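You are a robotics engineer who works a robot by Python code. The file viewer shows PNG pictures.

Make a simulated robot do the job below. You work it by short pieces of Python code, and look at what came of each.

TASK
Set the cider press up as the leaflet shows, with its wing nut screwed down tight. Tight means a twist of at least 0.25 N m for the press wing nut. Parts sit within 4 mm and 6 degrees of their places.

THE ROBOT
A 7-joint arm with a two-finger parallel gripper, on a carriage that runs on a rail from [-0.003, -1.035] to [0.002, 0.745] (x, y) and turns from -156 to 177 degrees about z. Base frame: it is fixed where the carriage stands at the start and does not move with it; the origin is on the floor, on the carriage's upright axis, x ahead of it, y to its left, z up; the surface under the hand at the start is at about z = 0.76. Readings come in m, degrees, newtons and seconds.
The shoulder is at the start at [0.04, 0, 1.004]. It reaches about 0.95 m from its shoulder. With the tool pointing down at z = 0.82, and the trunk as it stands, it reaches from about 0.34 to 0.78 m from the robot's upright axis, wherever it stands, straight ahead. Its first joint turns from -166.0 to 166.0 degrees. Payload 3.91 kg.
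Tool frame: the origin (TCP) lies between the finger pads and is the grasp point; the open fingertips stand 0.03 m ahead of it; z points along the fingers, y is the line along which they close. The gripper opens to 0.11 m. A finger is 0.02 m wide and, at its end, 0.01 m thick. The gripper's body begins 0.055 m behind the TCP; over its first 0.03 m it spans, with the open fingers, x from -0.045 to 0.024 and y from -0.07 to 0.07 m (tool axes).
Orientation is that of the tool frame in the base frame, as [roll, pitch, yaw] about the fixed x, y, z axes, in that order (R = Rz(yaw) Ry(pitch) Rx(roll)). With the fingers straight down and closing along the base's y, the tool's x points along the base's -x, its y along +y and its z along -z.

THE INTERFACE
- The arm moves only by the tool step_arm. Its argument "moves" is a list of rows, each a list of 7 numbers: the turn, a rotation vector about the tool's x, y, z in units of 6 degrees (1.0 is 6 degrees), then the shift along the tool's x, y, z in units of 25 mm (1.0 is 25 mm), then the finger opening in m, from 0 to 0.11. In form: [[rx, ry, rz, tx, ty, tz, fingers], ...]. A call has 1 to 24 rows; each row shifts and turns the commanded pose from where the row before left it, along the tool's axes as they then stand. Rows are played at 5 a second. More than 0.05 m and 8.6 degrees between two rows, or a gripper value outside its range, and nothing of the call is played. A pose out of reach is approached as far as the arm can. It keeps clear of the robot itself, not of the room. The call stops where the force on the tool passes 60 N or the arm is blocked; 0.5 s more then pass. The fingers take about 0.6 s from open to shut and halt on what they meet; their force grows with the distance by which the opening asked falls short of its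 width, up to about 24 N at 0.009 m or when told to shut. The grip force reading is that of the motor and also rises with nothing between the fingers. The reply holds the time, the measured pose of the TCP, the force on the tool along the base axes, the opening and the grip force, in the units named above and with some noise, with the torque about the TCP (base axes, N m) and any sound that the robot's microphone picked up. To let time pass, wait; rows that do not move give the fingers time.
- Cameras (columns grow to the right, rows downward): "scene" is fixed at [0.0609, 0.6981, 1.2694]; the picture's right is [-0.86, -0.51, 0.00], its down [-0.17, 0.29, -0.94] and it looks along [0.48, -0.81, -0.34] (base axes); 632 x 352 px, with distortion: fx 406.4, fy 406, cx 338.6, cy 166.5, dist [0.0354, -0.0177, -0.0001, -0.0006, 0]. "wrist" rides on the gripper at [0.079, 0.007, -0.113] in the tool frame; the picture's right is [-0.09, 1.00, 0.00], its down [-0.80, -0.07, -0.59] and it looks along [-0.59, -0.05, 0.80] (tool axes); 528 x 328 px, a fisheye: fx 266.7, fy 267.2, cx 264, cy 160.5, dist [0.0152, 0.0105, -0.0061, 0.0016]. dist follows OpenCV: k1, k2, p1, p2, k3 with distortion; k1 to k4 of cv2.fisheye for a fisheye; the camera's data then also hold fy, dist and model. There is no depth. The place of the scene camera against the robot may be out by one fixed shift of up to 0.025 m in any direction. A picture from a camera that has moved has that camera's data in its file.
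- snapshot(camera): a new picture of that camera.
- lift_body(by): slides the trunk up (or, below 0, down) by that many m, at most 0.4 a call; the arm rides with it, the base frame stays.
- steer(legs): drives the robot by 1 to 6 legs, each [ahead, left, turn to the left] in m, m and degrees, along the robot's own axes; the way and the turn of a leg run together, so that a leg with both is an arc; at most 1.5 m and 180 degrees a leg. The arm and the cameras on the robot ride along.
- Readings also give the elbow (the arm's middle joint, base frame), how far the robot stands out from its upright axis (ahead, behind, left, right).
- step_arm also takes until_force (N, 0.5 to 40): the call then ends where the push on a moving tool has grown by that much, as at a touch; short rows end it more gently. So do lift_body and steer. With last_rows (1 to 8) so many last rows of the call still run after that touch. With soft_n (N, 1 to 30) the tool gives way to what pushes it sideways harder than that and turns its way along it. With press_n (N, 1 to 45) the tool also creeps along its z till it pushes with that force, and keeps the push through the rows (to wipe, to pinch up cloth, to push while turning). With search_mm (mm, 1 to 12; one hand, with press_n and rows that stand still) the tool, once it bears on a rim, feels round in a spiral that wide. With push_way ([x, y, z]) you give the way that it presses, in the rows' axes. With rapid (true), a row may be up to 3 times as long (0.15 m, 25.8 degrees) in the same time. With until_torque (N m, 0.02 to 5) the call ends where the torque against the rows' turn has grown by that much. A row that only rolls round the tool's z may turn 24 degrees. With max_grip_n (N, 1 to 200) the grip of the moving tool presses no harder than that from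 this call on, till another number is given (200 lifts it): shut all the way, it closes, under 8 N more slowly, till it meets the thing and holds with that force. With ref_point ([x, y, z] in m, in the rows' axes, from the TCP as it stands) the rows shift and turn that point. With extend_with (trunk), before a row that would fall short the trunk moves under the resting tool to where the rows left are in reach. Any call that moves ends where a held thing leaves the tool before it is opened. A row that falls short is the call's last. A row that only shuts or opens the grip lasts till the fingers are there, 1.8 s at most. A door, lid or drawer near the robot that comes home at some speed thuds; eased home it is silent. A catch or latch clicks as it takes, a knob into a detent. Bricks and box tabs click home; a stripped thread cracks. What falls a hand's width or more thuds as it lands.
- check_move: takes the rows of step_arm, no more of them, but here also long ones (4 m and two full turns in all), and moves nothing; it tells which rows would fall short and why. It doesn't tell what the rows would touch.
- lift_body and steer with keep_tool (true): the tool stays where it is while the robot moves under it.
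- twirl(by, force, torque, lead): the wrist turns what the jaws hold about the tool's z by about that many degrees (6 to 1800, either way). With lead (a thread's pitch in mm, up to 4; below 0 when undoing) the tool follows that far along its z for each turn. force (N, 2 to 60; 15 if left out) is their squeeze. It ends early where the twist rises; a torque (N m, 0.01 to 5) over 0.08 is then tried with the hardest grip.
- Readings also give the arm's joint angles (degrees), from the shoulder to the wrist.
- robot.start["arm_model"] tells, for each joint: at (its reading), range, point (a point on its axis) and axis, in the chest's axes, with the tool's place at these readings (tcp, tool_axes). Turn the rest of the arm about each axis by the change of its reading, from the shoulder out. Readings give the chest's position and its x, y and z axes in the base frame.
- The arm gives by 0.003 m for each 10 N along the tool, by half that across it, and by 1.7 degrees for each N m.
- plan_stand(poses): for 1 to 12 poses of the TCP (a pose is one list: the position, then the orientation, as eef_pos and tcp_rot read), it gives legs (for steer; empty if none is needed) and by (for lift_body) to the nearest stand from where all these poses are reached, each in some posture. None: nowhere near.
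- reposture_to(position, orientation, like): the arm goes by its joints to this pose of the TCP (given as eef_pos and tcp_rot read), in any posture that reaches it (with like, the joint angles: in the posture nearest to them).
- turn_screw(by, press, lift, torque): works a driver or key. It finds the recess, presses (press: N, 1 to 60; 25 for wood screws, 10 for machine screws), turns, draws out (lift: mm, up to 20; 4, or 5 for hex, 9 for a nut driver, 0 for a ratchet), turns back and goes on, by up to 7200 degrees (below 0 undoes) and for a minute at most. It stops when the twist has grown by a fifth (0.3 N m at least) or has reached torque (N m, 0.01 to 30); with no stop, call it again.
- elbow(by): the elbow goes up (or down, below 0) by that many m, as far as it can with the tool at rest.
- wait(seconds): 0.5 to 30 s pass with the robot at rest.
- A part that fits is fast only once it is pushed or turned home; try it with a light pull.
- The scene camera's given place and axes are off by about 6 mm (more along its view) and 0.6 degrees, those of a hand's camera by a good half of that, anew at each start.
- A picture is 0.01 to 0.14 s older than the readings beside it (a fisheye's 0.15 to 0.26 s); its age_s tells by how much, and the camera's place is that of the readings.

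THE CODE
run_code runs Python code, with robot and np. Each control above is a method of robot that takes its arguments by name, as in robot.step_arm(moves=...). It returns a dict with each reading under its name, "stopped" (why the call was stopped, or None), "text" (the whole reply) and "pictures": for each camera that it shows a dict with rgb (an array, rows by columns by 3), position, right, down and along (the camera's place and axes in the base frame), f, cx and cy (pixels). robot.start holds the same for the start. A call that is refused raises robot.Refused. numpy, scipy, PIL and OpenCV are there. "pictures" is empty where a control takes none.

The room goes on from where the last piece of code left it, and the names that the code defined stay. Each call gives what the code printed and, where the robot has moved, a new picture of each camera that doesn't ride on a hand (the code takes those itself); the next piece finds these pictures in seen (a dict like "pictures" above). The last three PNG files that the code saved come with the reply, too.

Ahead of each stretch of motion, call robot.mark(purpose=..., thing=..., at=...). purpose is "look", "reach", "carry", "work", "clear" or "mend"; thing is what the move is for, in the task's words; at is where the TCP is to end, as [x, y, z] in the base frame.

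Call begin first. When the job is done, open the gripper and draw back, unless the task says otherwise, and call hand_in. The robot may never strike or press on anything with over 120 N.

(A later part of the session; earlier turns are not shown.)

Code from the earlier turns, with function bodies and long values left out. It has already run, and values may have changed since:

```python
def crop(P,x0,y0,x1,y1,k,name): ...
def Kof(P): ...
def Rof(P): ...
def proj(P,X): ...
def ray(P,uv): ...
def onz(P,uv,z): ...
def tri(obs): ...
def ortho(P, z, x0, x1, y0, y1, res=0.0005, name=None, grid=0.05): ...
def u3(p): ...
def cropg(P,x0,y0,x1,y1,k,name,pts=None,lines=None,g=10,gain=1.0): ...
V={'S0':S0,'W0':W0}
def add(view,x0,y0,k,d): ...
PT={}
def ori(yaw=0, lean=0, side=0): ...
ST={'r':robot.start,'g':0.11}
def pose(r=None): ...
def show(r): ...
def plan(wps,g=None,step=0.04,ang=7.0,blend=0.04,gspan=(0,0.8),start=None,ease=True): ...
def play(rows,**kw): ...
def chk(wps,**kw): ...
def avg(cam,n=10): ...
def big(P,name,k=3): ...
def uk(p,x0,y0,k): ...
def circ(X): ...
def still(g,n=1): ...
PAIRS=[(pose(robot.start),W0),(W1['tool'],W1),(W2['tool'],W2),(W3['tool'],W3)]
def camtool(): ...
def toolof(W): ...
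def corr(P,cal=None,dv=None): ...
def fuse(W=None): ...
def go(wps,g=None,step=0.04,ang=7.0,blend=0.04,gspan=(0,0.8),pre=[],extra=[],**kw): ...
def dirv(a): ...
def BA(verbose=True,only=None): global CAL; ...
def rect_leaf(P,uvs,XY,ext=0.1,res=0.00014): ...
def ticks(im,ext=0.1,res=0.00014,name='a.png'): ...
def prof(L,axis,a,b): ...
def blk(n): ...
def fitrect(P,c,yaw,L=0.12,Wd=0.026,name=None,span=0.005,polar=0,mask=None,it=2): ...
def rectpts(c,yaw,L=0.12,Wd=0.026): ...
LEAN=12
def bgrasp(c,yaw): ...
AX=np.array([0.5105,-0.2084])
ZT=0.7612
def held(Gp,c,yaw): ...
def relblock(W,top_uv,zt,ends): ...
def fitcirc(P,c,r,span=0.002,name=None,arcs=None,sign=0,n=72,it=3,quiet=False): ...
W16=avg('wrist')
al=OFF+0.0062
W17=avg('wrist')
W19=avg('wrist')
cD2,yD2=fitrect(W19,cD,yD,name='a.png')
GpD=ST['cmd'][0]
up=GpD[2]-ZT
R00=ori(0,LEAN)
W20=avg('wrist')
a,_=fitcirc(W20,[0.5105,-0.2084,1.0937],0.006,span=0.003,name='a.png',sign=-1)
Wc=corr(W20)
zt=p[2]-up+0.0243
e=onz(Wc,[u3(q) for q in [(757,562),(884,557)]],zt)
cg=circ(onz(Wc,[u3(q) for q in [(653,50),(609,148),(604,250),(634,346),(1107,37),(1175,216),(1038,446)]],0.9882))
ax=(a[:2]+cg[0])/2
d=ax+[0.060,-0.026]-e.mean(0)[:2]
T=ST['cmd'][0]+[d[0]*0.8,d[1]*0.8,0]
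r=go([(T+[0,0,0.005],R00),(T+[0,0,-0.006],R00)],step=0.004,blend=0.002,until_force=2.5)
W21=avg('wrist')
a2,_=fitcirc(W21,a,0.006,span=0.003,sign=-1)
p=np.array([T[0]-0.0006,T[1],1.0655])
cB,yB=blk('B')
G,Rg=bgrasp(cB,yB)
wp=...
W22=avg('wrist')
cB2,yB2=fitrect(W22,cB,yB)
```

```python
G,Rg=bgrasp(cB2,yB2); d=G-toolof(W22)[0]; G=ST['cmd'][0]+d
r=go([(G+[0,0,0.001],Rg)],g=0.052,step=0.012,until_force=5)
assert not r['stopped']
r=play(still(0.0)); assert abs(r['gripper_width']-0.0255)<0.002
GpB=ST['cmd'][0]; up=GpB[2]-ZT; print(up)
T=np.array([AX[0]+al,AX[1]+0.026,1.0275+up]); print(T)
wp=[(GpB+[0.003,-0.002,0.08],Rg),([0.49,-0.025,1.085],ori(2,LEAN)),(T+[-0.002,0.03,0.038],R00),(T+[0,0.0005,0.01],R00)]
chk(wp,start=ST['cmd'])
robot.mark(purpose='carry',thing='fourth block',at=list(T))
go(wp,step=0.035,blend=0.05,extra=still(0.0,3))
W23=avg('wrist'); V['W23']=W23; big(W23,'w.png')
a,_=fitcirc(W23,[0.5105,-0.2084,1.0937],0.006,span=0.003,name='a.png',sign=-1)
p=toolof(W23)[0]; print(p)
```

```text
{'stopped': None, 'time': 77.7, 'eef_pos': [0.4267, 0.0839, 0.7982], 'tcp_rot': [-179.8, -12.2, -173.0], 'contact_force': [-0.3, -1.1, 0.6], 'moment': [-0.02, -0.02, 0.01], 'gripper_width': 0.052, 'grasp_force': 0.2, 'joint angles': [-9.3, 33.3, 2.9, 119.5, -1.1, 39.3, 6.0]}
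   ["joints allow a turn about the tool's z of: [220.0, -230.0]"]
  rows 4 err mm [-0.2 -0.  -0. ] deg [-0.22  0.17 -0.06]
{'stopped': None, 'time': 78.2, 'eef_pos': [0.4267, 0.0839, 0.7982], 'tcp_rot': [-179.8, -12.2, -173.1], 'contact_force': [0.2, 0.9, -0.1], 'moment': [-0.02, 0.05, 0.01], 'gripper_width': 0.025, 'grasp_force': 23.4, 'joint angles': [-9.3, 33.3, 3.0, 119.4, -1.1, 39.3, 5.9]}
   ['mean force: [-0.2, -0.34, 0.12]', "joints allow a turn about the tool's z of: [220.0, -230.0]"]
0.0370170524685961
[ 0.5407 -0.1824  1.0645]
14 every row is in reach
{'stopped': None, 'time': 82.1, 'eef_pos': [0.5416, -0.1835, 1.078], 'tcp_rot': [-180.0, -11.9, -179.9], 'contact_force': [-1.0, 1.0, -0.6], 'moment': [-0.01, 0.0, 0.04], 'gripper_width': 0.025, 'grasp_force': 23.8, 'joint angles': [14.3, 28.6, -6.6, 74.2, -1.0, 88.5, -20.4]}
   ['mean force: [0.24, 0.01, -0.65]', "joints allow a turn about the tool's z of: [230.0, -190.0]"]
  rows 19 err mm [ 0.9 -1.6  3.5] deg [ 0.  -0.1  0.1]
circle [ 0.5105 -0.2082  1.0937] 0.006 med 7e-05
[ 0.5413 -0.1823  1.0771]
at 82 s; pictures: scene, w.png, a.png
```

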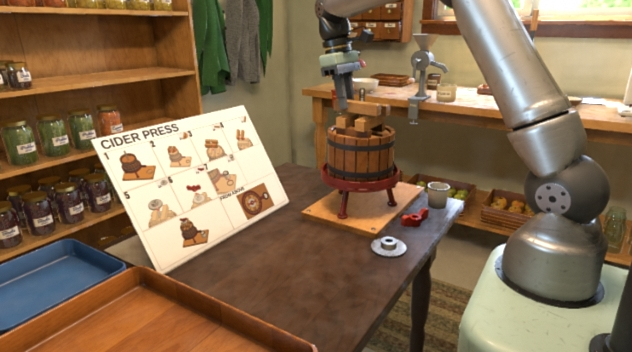

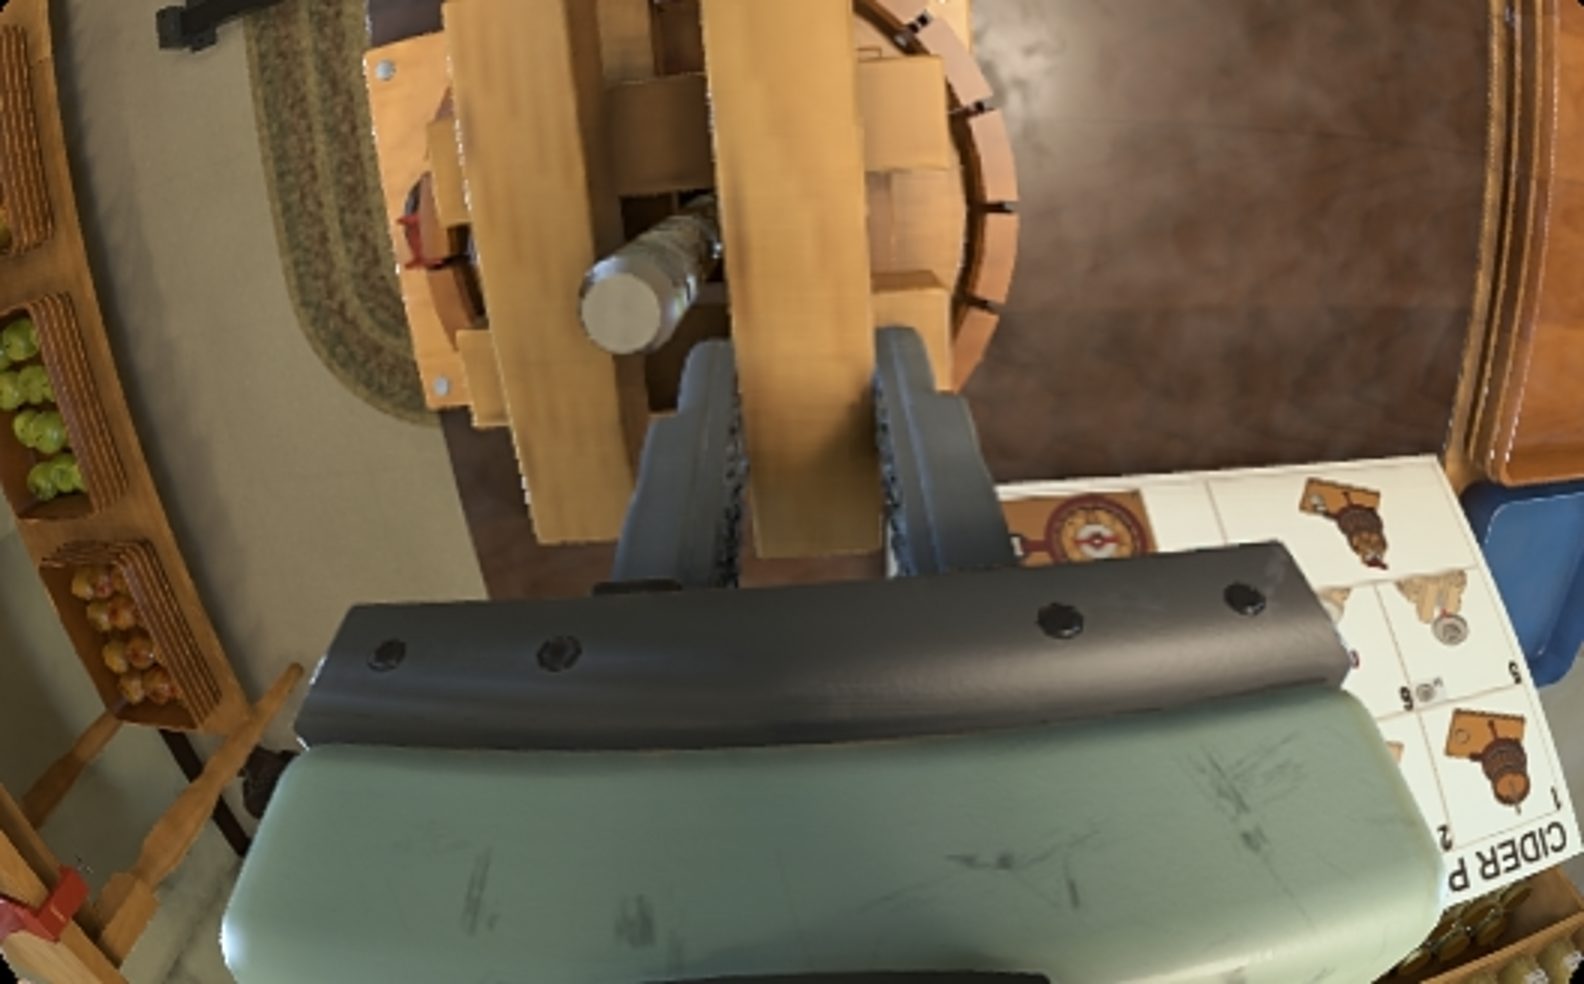

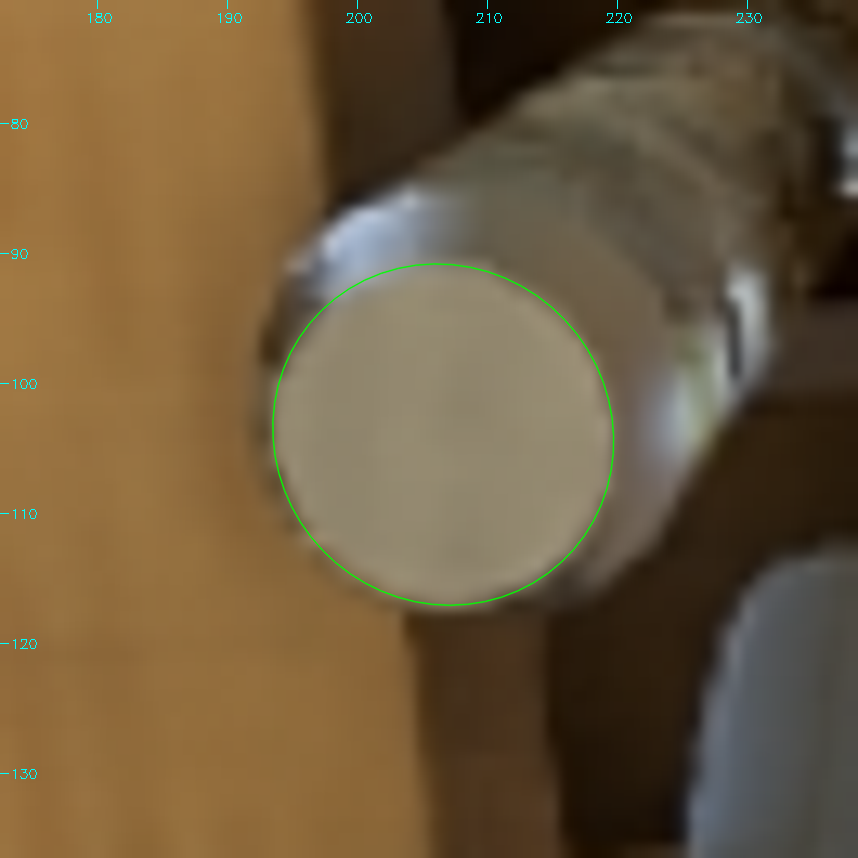

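```python
Wc=corr(W23); zt=p[2]-up+0.0243
ends=[(757,558),(883,553)]
e=onz(Wc,[u3(q) for q in ends],zt); print('held',e.mean(0)-a,np.linalg.norm(e[0]-e[1]))
print('third',onz(Wc,[u3(q) for q in [(537,543),(443,3)]],1.0505)-a)
d=a[:2]+[0.0597,0.0257]-e.mean(0)[:2]; print(d); assert np.abs(d).max()<0.003
T=ST['cmd'][0]+[d[0]*0.8,d[1]*0.8,0]; T[2]=1.0275+up
r=go([(T+[0,0,0.005],R00),(T+[0,0,-0.006],R00)],step=0.004,blend=0.002,until_force=2.5)
W24=avg('wrist'); a2,_=fitcirc(W24,a,0.006,span=0.003,sign=-1)
print(onz(corr(W24),[u3(q) for q in ends],1.0505).mean(0)-a2); big(W24,'w.png',2)
add('W16',0,0,3,{'washer':(437,196),'nut':(45,197),'screw1':(336,406),'A_fl':(876,495),'A_fr':(773,501),'B_nl':(1116,146),'B_nr':(1003,141)})
add('W22',0,0,3,{'washer':(226,129),'screw1':(168,338),'B_fl':(871,493),'B_fr':(766,502)})
add('W17',0,0,3,{'washer':(1049,430),'nut':(1064,160),'sp_top':(573,383)})
add('W20',0,0,3,{'screw2':(462,50),'screw4':(517,383),'sp_top':(980.5,312.5),'B_fl':(1372,85),'B_fr':(1339,86),'leaf_bl':(1483,456)})
add('W19',0,0,3,{'screw3':(578,204),'board_fl':(651,249),'D_fr':(767,493)})
BA(only=('sp','scr','wash','nut','cup','board'))
cropg(W16,0,0,215,125,8,'a.png'); cropg(W17,325,15,385,95,16,'b.png')
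```

```text
held [ 0.0601  0.0255 -0.0293] 0.02622394913720809
third [[ 0.0602 -0.0408 -0.0432]
 [-0.0609 -0.0398 -0.0432]]
[-0.0004  0.0002]
{'stopped': "stopped in row 5: the force on the tool changed by as much as was asked; the commanded pose now lies on the row's line, as far along as the tool got", 'time': 83.7, 'eef_pos': [0.5423, -0.1835, 1.0664], 'tcp_rot': [-180.0, -12.0, -179.9], 'contact_force': [1.2, -0.4, 0.5], 'moment': [-0.02, 0.03, -0.01], 'gripper_width': 0.0249, 'grasp_force': 23.7, 'joint angles': [14.3, 28.8, -6.5, 75.7, -1.0, 86.9, -20.4]}
   ["joints allow a turn about the tool's z of: [230.0, -190.0]", "stopped in row 5: the force on the tool changed by as much as was asked; the commanded pose now lies on the row's line, as far along as the tool got"]
  rows 6 err mm [ 1.6 -1.2  7.9] deg [-0.   0.   0.1]
circle [ 0.5123 -0.2095  1.0937] 0.0061 med 8e-05
[ 0.0612  0.0258 -0.0432]
W0 [0.1 0.4 0.4] [ 0.    0.03 -0.04]
W1 [-0.4 -0.3  1.6] [0.02 0.01 0.01]
W3 [ 0.2  0.5 -4.6] [ 0.02 -0.03 -0.03]
W4 [0.6 0.4 2.7] [-0.04  0.11  0.07]
W5 [-0.5  0.4  0.4] [ 0.1  -0.1   0.07]
W6 [ 0.   0.2 -0.2] [ 0.03 -0.1   0.01]
W9 [ 0.8 -1.1  5.8] [-0.02 -0.   -0.08]
W11 [-0.1  0.5  0.4] [-0.11 -0.03  0.13]
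W12 [ 0.1 -0.3 -0.3] [0.02 0.07 0.07]
W8 [ 0.7 -0.3 -0.2] [-0.07  0.03  0.  ]
W13 [0.1 0.3 0.2] [-0.02  0.04  0.04]
W14 [ 0.8 -0.  -0.7] [ 0.02  0.03 -0.06]
W16 [ 0.4 -0.6  0.1] [-0.04 -0.05 -0.13]
W17 [-0.1  0.4  0. ] [-0.07  0.01 -0.01]
W19 [-0.6 -0.3 -0.2] [ 0.07 -0.06  0.02]
W20 [-0.7 -0.1 -0.5] [-0.04  0.02 -0.02]
W22 [-0.9 -0.9 -0.5] [ 0.11 -0.09 -0.04]
scene [0.0173 0.0165 0.0055] [-0.254   0.0844 -0.4884] wrist [-0.0024  0.0002 -0.005 ] [-0.4181 -0.045   0.1858] cost 176.89222792488442 741
sd [0.0016 0.0017 0.0014] [0.0003 0.0004 0.0007] [0.0704 0.0543 0.0752]
board_fl [ 0.6202 -0.0909  0.777 ] sd [0.6 0.6 1. ] {'W1': 0.1, 'S0': 0.3, 'W3': 0.2, 'W4': 0.2, 'W9': 0.2, 'W19': 0.2}
board_nl [ 0.4007 -0.0894  0.7769] sd [1.  1.2 1.1] {'S0': 0.4, 'W0': 0.4}
board_nr [ 0.4002 -0.4231  0.777 ] sd [0.8 0.9 1.1] {'W5': 0.2, 'S0': 0.1, 'W6': 0.2}
cup [ 0.338  -0.3517  0.8207] sd [0.8 1.3 1.7] {'W0': 0.5, 'S0': 0.4, 'W5': 0.2}
nut [ 0.3517 -0.2137  0.7825] sd [0.6 0.7 1.1] {'W0': 0.1, 'S0': 0.4, 'W5': 0.5, 'W16': 0.2, 'W17': 0.3}
screw1 [ 0.4156 -0.1044  0.7794] sd [0.5 0.5 0.9] {'S0': 0.1, 'W0': 0.3, 'W11': 0.4, 'W12': 0.4, 'W16': 0.1, 'W22': 0.1}
screw2 [ 0.4146 -0.4093  0.7795] sd [0.7 0.7 0.9] {'W0': 0.2, 'S0': 0.6, 'W5': 0.1, 'W6': 0.5, 'W8': 0.2, 'W11': 0.4, 'W20': 0.5}
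screw3 [ 0.6054 -0.1051  0.7794] sd [0.5 0.6 0.9] {'W1': 0.2, 'S0': 0.4, 'W3': 0.3, 'W4': 0.3, 'W9': 0.4, 'W13': 0.2, 'W19': 0.2}
screw4 [ 0.6045 -0.4102  0.7794] sd [0.8 0.7 0.9] {'W5': 0.5, 'W6': 0.1, 'W8': 0.1, 'W20': 0.3}
sp_top [ 0.51   -0.2092  1.0942] sd [0.3 0.3 0.8] {'W5': 0.4, 'W0': 1.0, 'S0': 0.3, 'W6': 0.1, 'W8': 0.1, 'W11': 0.3, 'W12': 0.2, 'W14': 0.3, 'W17': 0.1, 'W20': 0.3}
washer [ 0.3593 -0.0684  0.7824] sd [0.5 0.6 1. ] {'S0': 0.0, 'W0': 0.3, 'W13': 0.6, 'W16': 0.3, 'W22': 0.2, 'W17': 0.3}
at 84 s; pictures: scene, w.png, a.png, b.png
```

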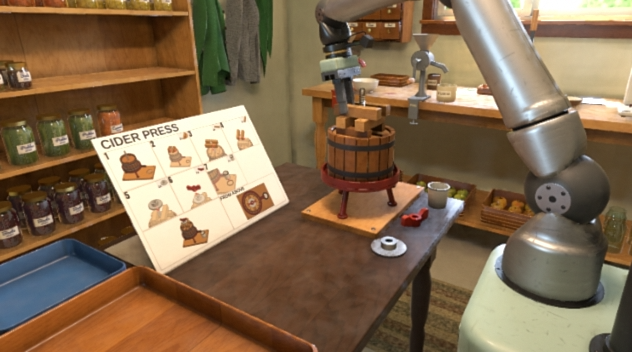

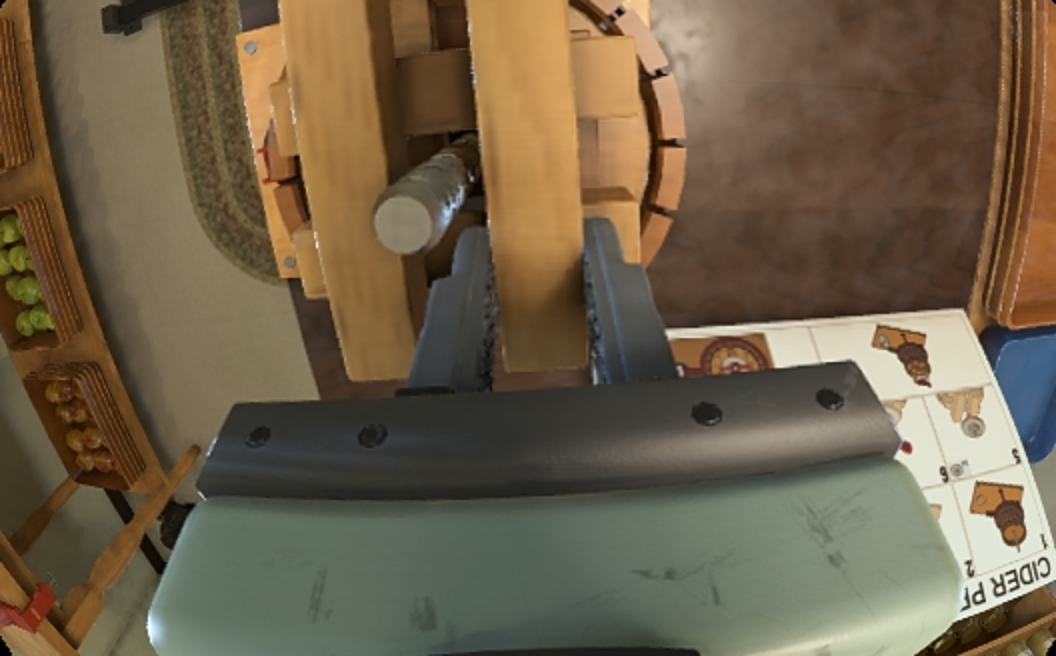

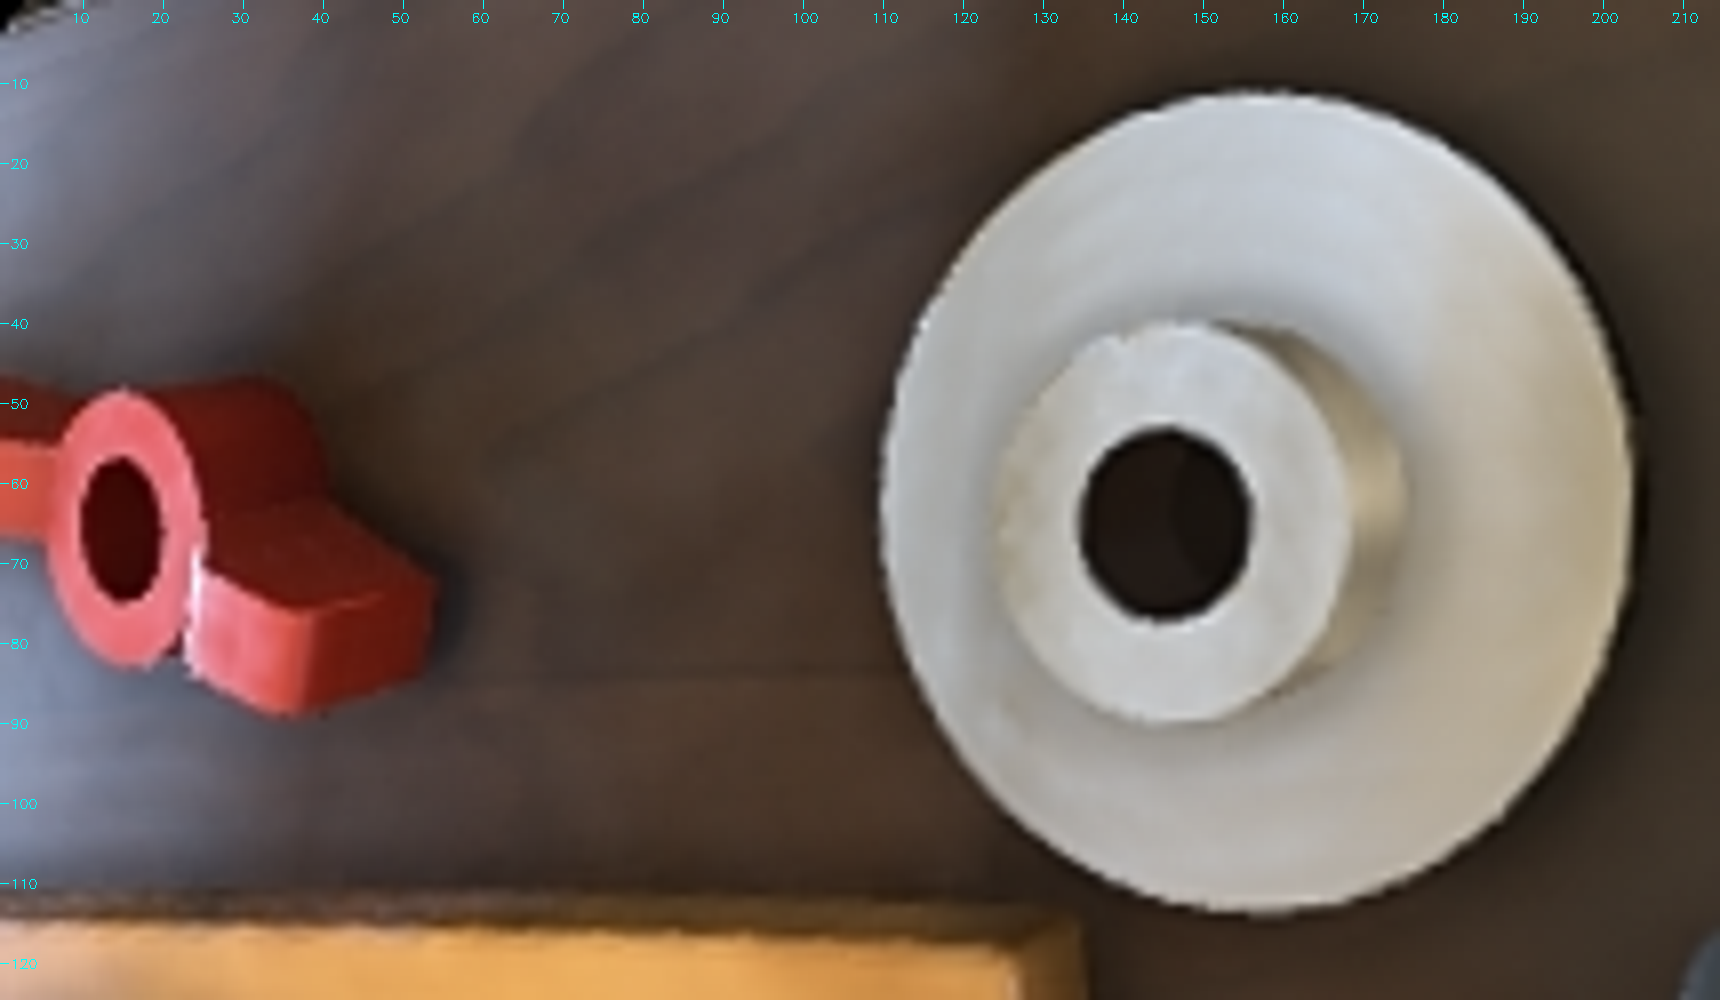

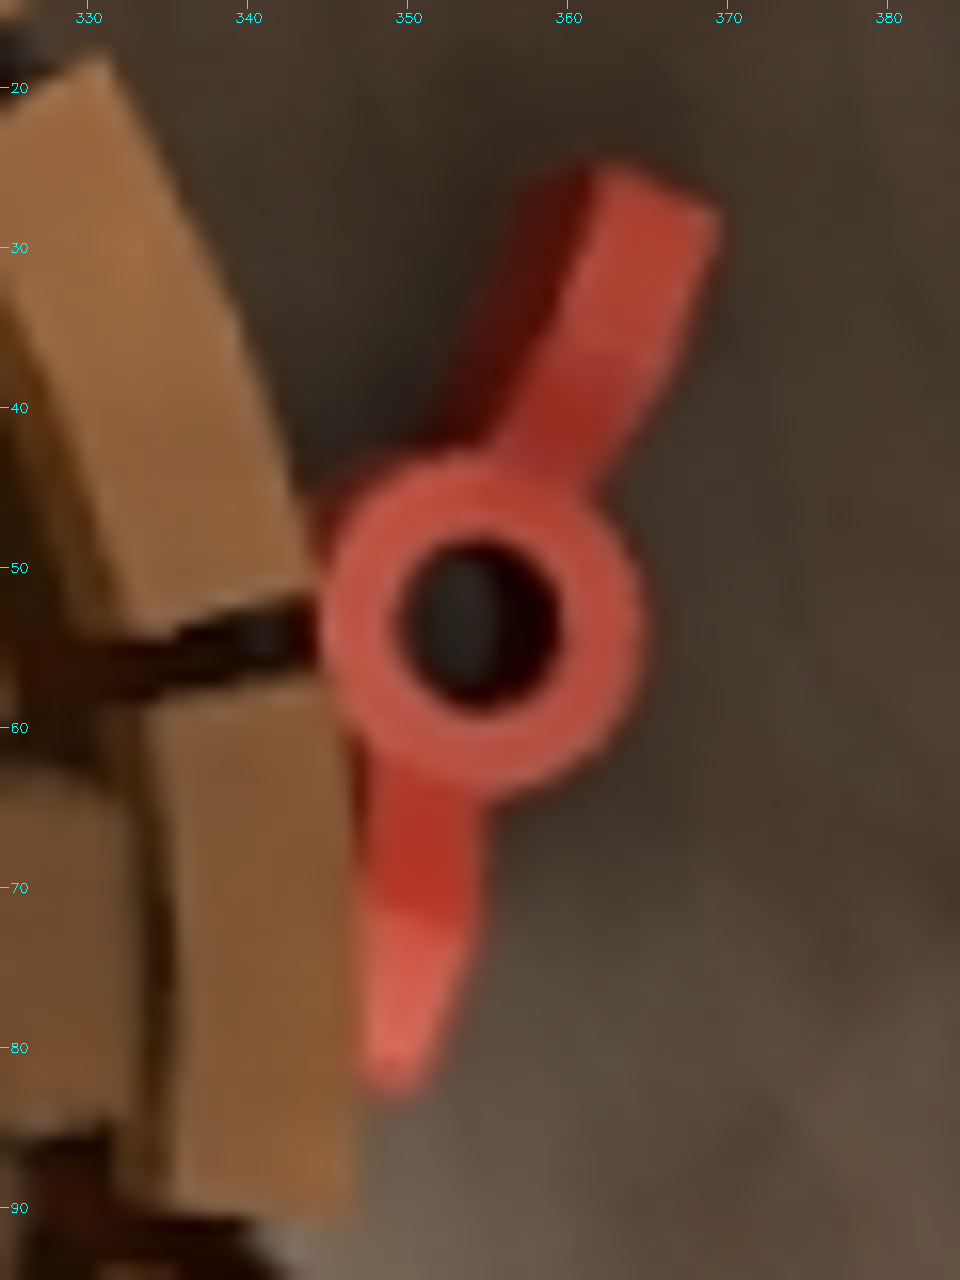

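```python
p=np.array([T[0]+0.0007,T[1]-0.0005,1.066]); ST['cmd']=(p,R00)
for Wk in (W16,W22):
    fitcirc(Wk,PT['washer'],0.009,sign=1); fitcirc(Wk,PT['washer']*[1,1,0]+[0,0,0.7665],0.04,span=0.003,sign=-1)
RV=ori(0,0); G=np.r_[PT['washer'][:2],0.7995]
wp=[(p+[0.006,0.002,0.055],R00),([0.46,-0.09,1.115],ori(0,8)),([0.385,-0.06,1.02],ori(0,3)),(G+[0.002,0.002,0.11],RV),(G+[0,0,0.03],RV)]
chk(wp+[(G,RV)],start=ST['cmd'])
```

```text
circle [ 0.3592 -0.0685  0.7824] 0.0088 med 0.00013
circle [ 0.3594 -0.0689  0.7665] 0.0402 med 0.00012
circle [ 0.3592 -0.0684  0.7824] 0.0088 med 0.00013
circle [ 0.359  -0.0692  0.7665] 0.0402 med 0.00011
15 every row is in reach
at 84 s; pictures: scene
```

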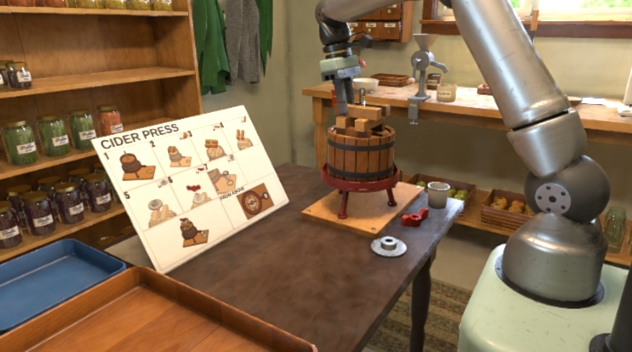

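```python
robot.mark(purpose='clear',thing='fourth block',at=list(p))
go([(p+[0,0,-0.0008],R00)],step=0.004,extra=still(0.035))
wp[0]=(p+[0.007,0.002,0.06],R00)
robot.mark(purpose='reach',thing='washer',at=list(G))
go(wp,g=0.062,gspan=(0.35,0.9),blend=0.025,extra=still(0.062,3))
W25=avg('wrist'); V['W25']=W25; big(W25,'w.png'); PAIRS.append((W25['tool'],W25))
cw,rw=fitcirc(W25,PT['washer'],0.0088,span=0.003,sign=1,name='a.png'); print(toolof(W25)[0])
```

```text
{'stopped': None, 'time': 84.5, 'eef_pos': [0.5413, -0.1827, 1.0659], 'tcp_rot': [-180.0, -12.2, -179.9], 'contact_force': [-0.8, 0.6, -0.6], 'moment': [0.01, 0.01, 0.02], 'gripper_width': 0.0354, 'grasp_force': 0.1, 'joint angles': [14.3, 28.9, -6.5, 75.8, -1.0, 86.8, -20.3]}
   ["joints allow a turn about the tool's z of: [230.0, -190.0]"]
  rows 3 err mm [-0.1  0.1  0.7] deg [-0.   0.2  0.1]
{'stopped': None, 'time': 88.0, 'eef_pos': [0.3573, -0.0691, 0.8265], 'tcp_rot': [-180.0, 0.2, 179.9], 'contact_force': [-0.4, -0.5, 1.1], 'moment': [0.0, 0.0, 0.04], 'gripper_width': 0.0611, 'grasp_force': 0.1, 'joint angles': [9.2, 18.5, -3.4, 139.8, 3.2, 21.5, -15.2]}
   ['mean force: [0.33, -0.24, -0.25]', "joints allow a turn about the tool's z of: [250.0, -220.0]"]
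  rows 17 err mm [-2.  -0.7 -3. ] deg [-0.  -0.2 -0.1]
circle [ 0.3582 -0.0686  0.7824] 0.0088 med 0.00011
[ 0.3575 -0.0691  0.8263]
at 88 s; pictures: scene, w.png, a.png
```

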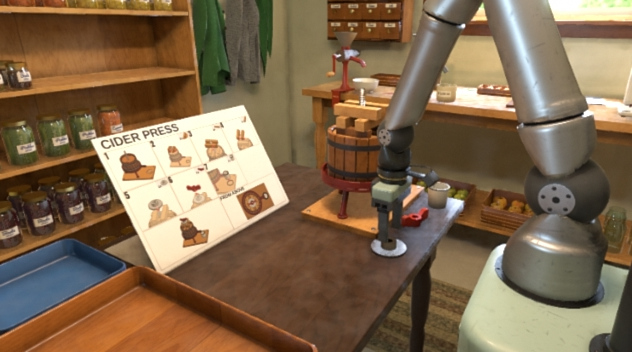

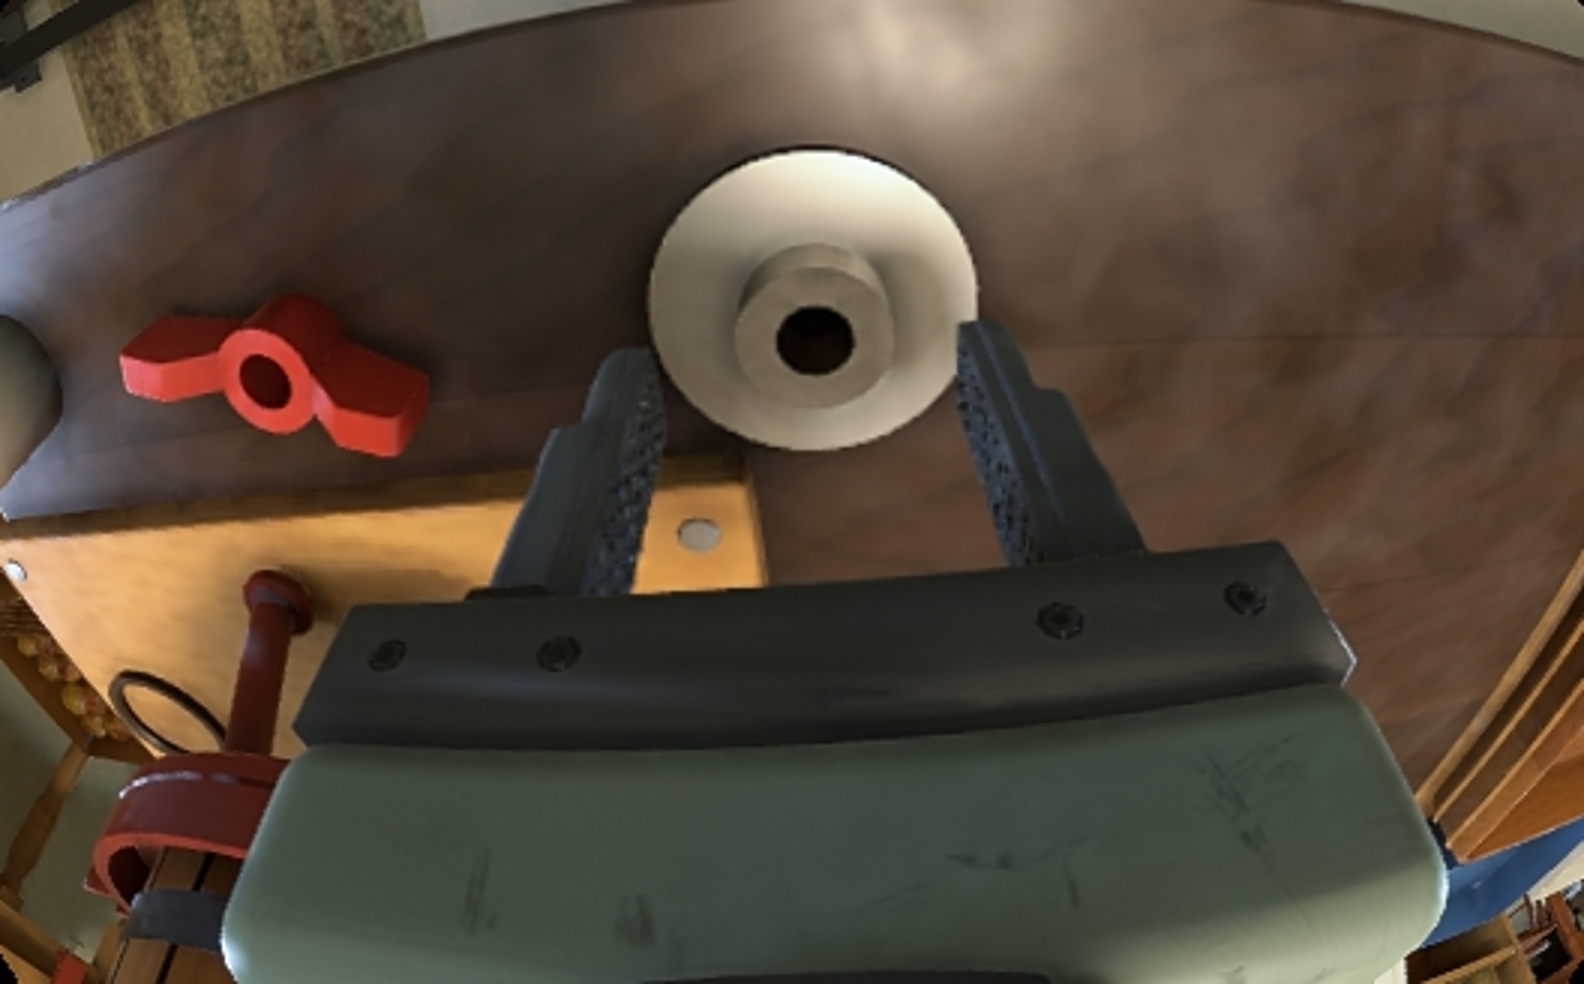

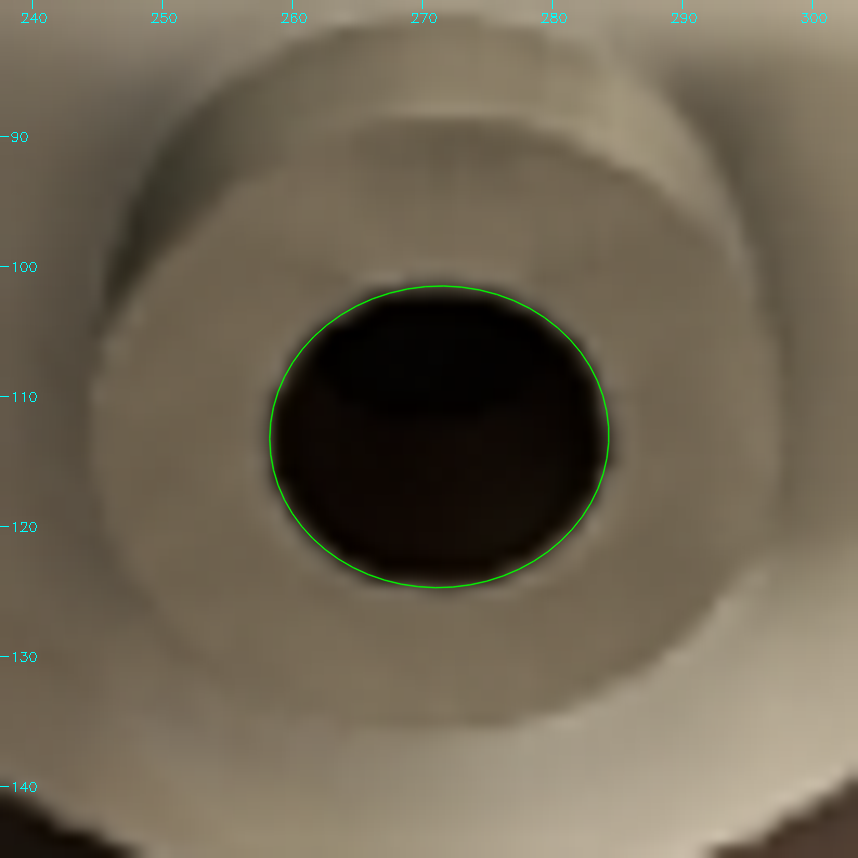

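```python
p=toolof(W25)[0]; ST['cmd']=(p,ST['cmd'][1]); G=np.r_[cw[:2],0.7993]
r=go([(G,RV)],g=0.056,step=0.01,until_force=5)
assert not r['stopped']
r=play(still(0.0)); assert abs(r['gripper_width']-0.0355)<0.003
Ww=avg('wrist'); GpW=(pose()[0]+toolof(Ww)[0])/2; upW=GpW[2]-ZT
cw0,rw0=fitcirc(Ww,cw,0.0088,sign=1); print('in hand',cw0-toolof(Ww)[0],upW)
AX=np.array([0.5105,-0.209]); T=np.r_[AX,1.0945+upW]
wp=[(GpW+[0,0.002,0.09],RV),([0.385,-0.055,1.04],RV),([0.45,-0.09,1.145],RV),(T+[0,0.06,0.012],RV)]
chk(wp,start=ST['cmd'])
robot.mark(purpose='carry',thing='washer',at=[AX[0],AX[1],1.051+upW])
go(wp,step=0.035,blend=0.05,extra=still(0.0,3))
W26=avg('wrist'); V['W26']=W26; big(W26,'w.png'); p=toolof(W26)[0]; print(p)
a,ra=fitcirc(W26,[0.5105,-0.209,1.0942],0.006,span=0.003,name='a.png',sign=0)
h,rh=fitcirc(W26,p+cw0-toolof(Ww)[0],0.0088,sign=0,name='b.png')
```

```text
{'stopped': None, 'time': 89.7, 'eef_pos': [0.359, -0.0676, 0.8011], 'tcp_rot': [-180.0, 0.1, 179.9], 'contact_force': [0.3, -0.5, 0.6], 'moment': [-0.01, 0.01, 0.02], 'gripper_width': 0.0554, 'grasp_force': 0.1, 'joint angles': [9.6, 23.1, -2.7, 139.7, 3.8, 17.1, -15.6]}
   ["joints allow a turn about the tool's z of: [250.0, -230.0]"]
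  rows 4 err mm [0.8 1.  1.8] deg [-0.  -0.1 -0.1]
{'stopped': None, 'time': 90.3, 'eef_pos': [0.359, -0.0676, 0.8012], 'tcp_rot': [179.9, 0.2, 179.9], 'contact_force': [0.4, -0.2, 0.6], 'moment': [-0.1, 0.06, 0.05], 'gripper_width': 0.0358, 'grasp_force': 23.9, 'joint angles': [9.7, 23.1, -2.6, 139.7, 3.8, 17.1, -15.6]}
   ['mean force: [-0.05, 0.04, 0.08]', "joints allow a turn about the tool's z of: [250.0, -230.0]"]
circle [ 0.3596 -0.0689  0.7824] 0.0089 med 0.0001
in hand [-0.0008 -0.0014 -0.0192] 0.04019299333252335
13 every row is in reach
{'stopped': None, 'time': 94.0, 'eef_pos': [0.5125, -0.1501, 1.1478], 'tcp_rot': [179.9, 0.0, 180.0], 'contact_force': [0.0, 0.5, -3.2], 'moment': [0.02, -0.01, 0.01], 'gripper_width': 0.0355, 'grasp_force': 23.4, 'joint angles': [11.6, 14.9, -7.8, 82.6, 2.2, 82.7, -19.3]}
   ['mean force: [0.07, -0.51, -3.12]', "joints allow a turn about the tool's z of: [200.0, -160.0]"]
  rows 18 err mm [ 2.  -1.1  1.1] deg [ 0.1 -0.  -0. ]
[ 0.5117 -0.1503  1.1479]
circle [ 0.51   -0.2102  1.0942] 0.006 med 0.00015
circle [ 0.5108 -0.1516  1.1287] 0.0089 med 0.00011
at 94 s; pictures: scene, w.png, a.png, b.png
```

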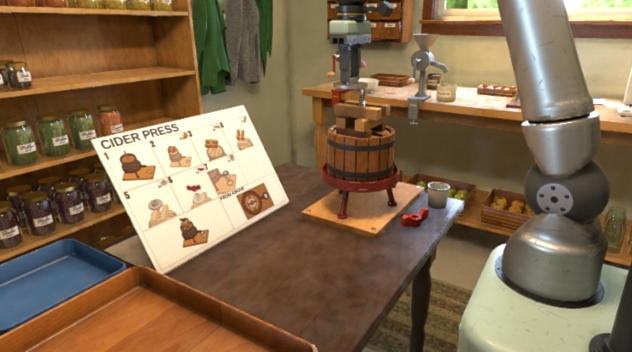

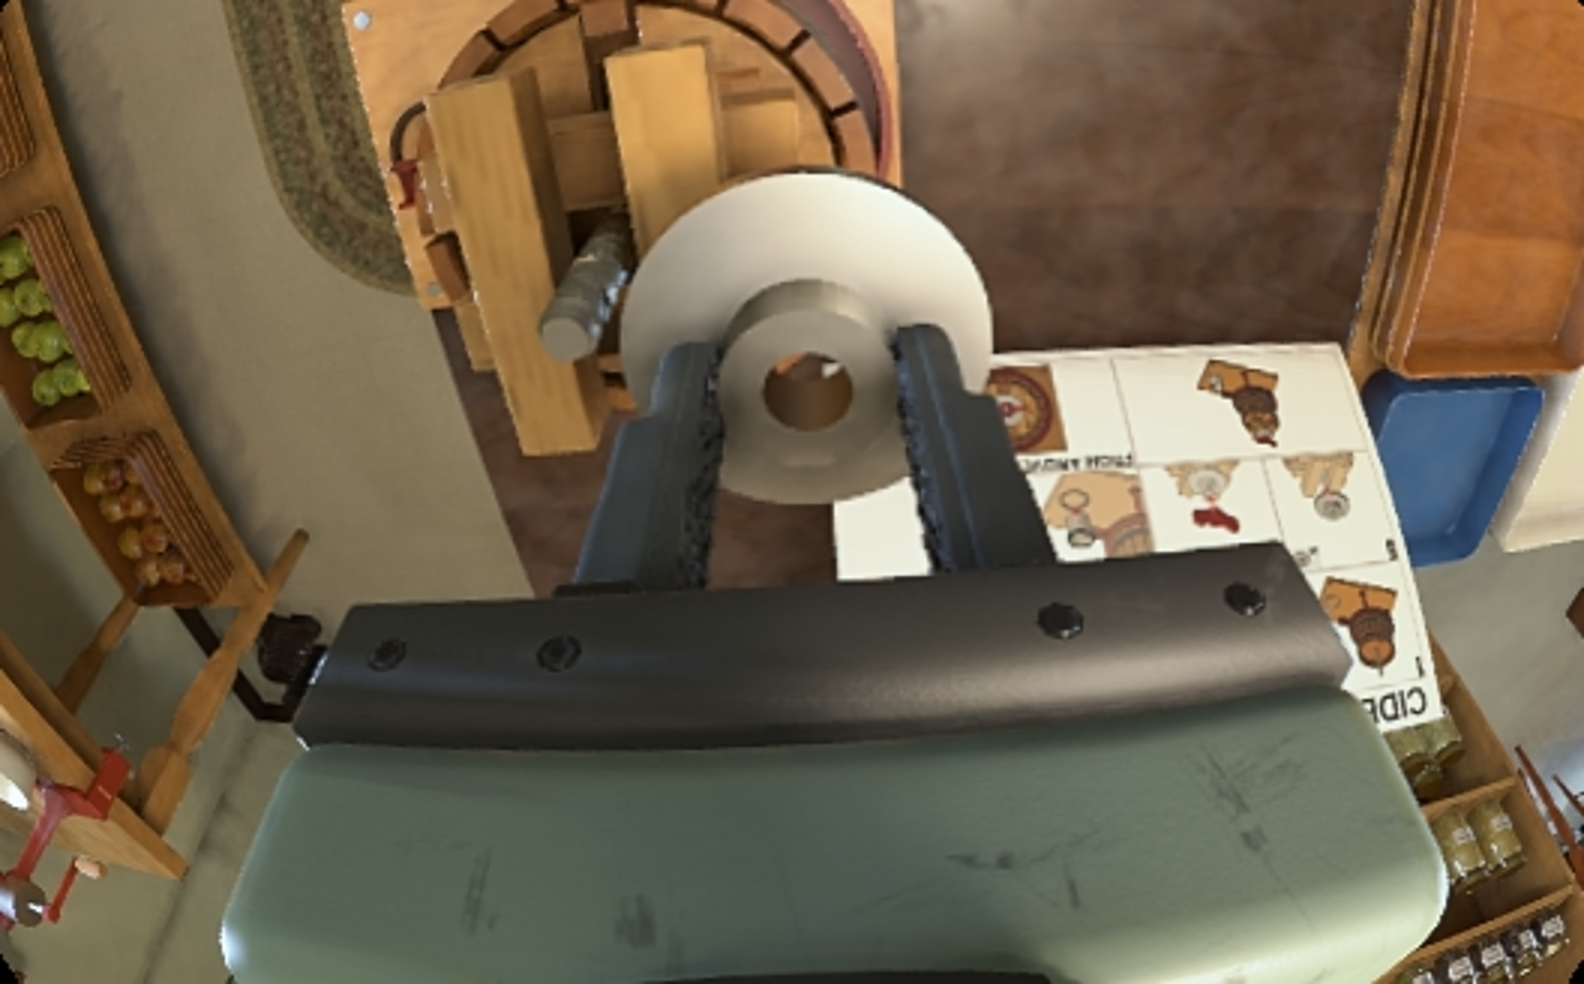

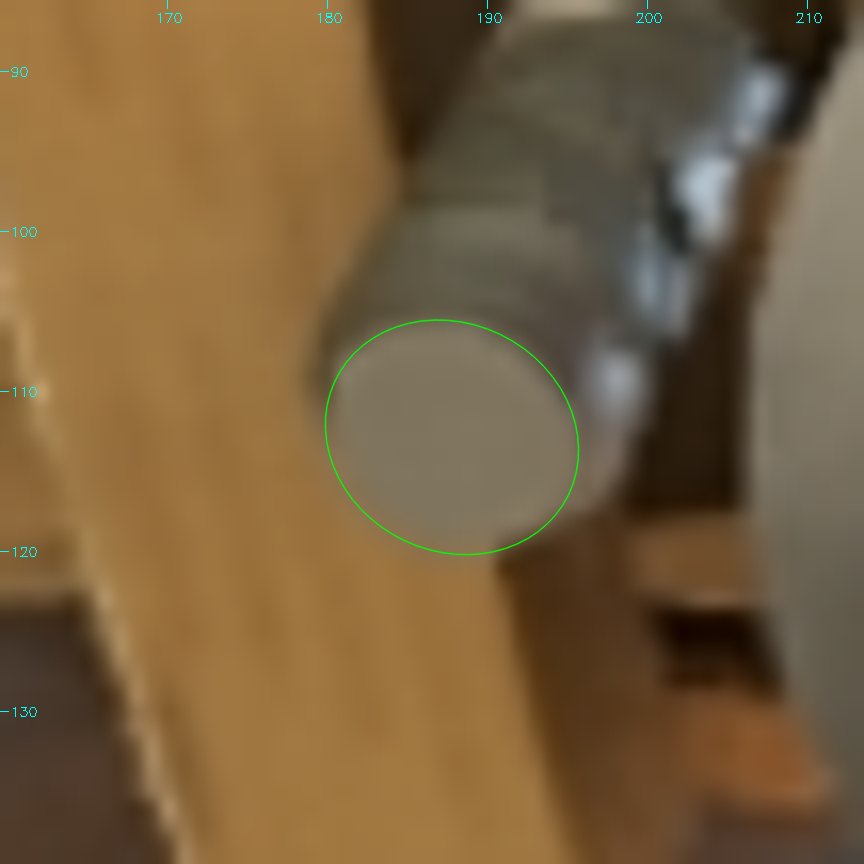

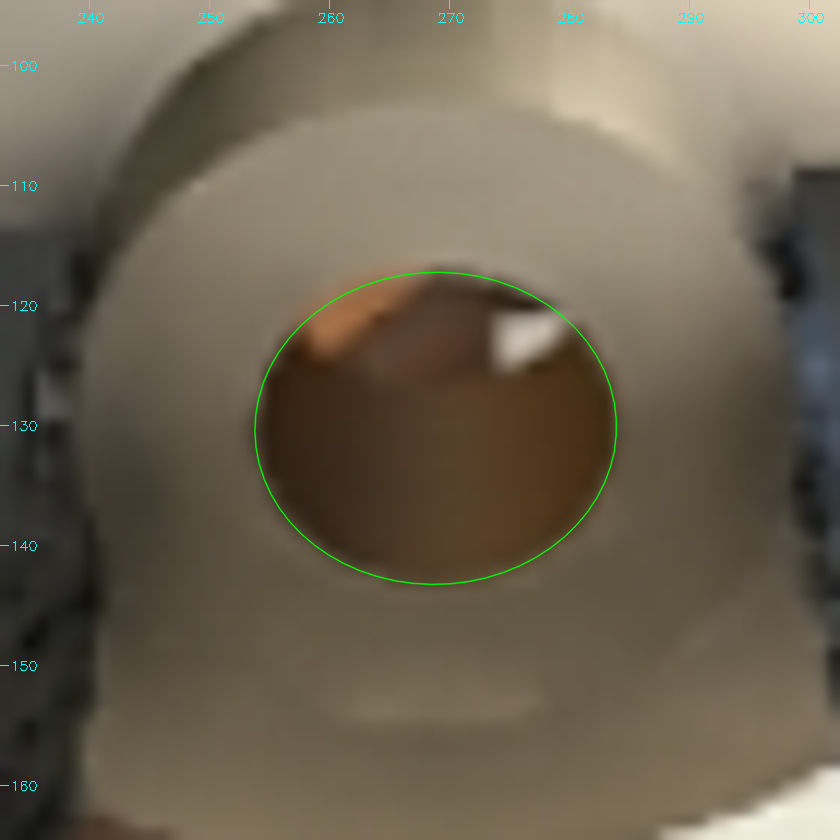

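```python
c0=ST['cmd'][0]; T=c0+np.r_[(a-h)[:2],0]; T[2]=1.051+upW
go([([T[0],T[1]+0.008,c0[2]-0.001],RV),([T[0],T[1],c0[2]-0.007],RV)],step=0.02,blend=0.005)
r=go([(T+[0,0,-0.005],RV)],step=0.005,until_force=4.5)
W27=avg('wrist'); big(W27,'w.png',2)
Sx=avg('scene'); cropg(Sx,305,50,415,160,10,'b.png',gain=1.3)
```

```text
{'stopped': None, 'time': 95.4, 'eef_pos': [0.5114, -0.2082, 1.1417], 'tcp_rot': [179.8, 0.0, 180.0], 'contact_force': [-0.1, 0.6, -2.4], 'moment': [-0.02, 0.01, 0.02], 'gripper_width': 0.0355, 'grasp_force': 24.3, 'joint angles': [16.7, 18.3, -9.7, 79.1, 3.2, 83.0, -26.1]}
   ["joints allow a turn about the tool's z of: [210.0, -150.0]"]
  rows 5 err mm [ 1.  -0.3  1.6] deg [ 0.2 -0.  -0. ]
{'stopped': "stopped in row 11: the force on the tool changed by as much as was asked; the commanded pose now lies on the row's line, as far along as the tool got", 'time': 98.2, 'eef_pos': [0.5115, -0.2075, 1.0956], 'tcp_rot': [179.9, 0.0, 180.0], 'contact_force': [0.2, -1.0, -2.7], 'moment': [-0.03, -0.07, 0.01], 'gripper_width': 0.0355, 'grasp_force': 24.1, 'joint angles': [16.6, 18.7, -9.5, 85.7, 3.2, 75.9, -26.3]}
   ["joints allow a turn about the tool's z of: [210.0, -150.0]", "stopped in row 11: the force on the tool changed by as much as was asked; the commanded pose now lies on the row's line, as far along as the tool got"]
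  rows 12 err mm [1.1 0.4 9.4] deg [ 0.1 -0.  -0. ]
at 98 s; pictures: scene, w.png, b.png
```

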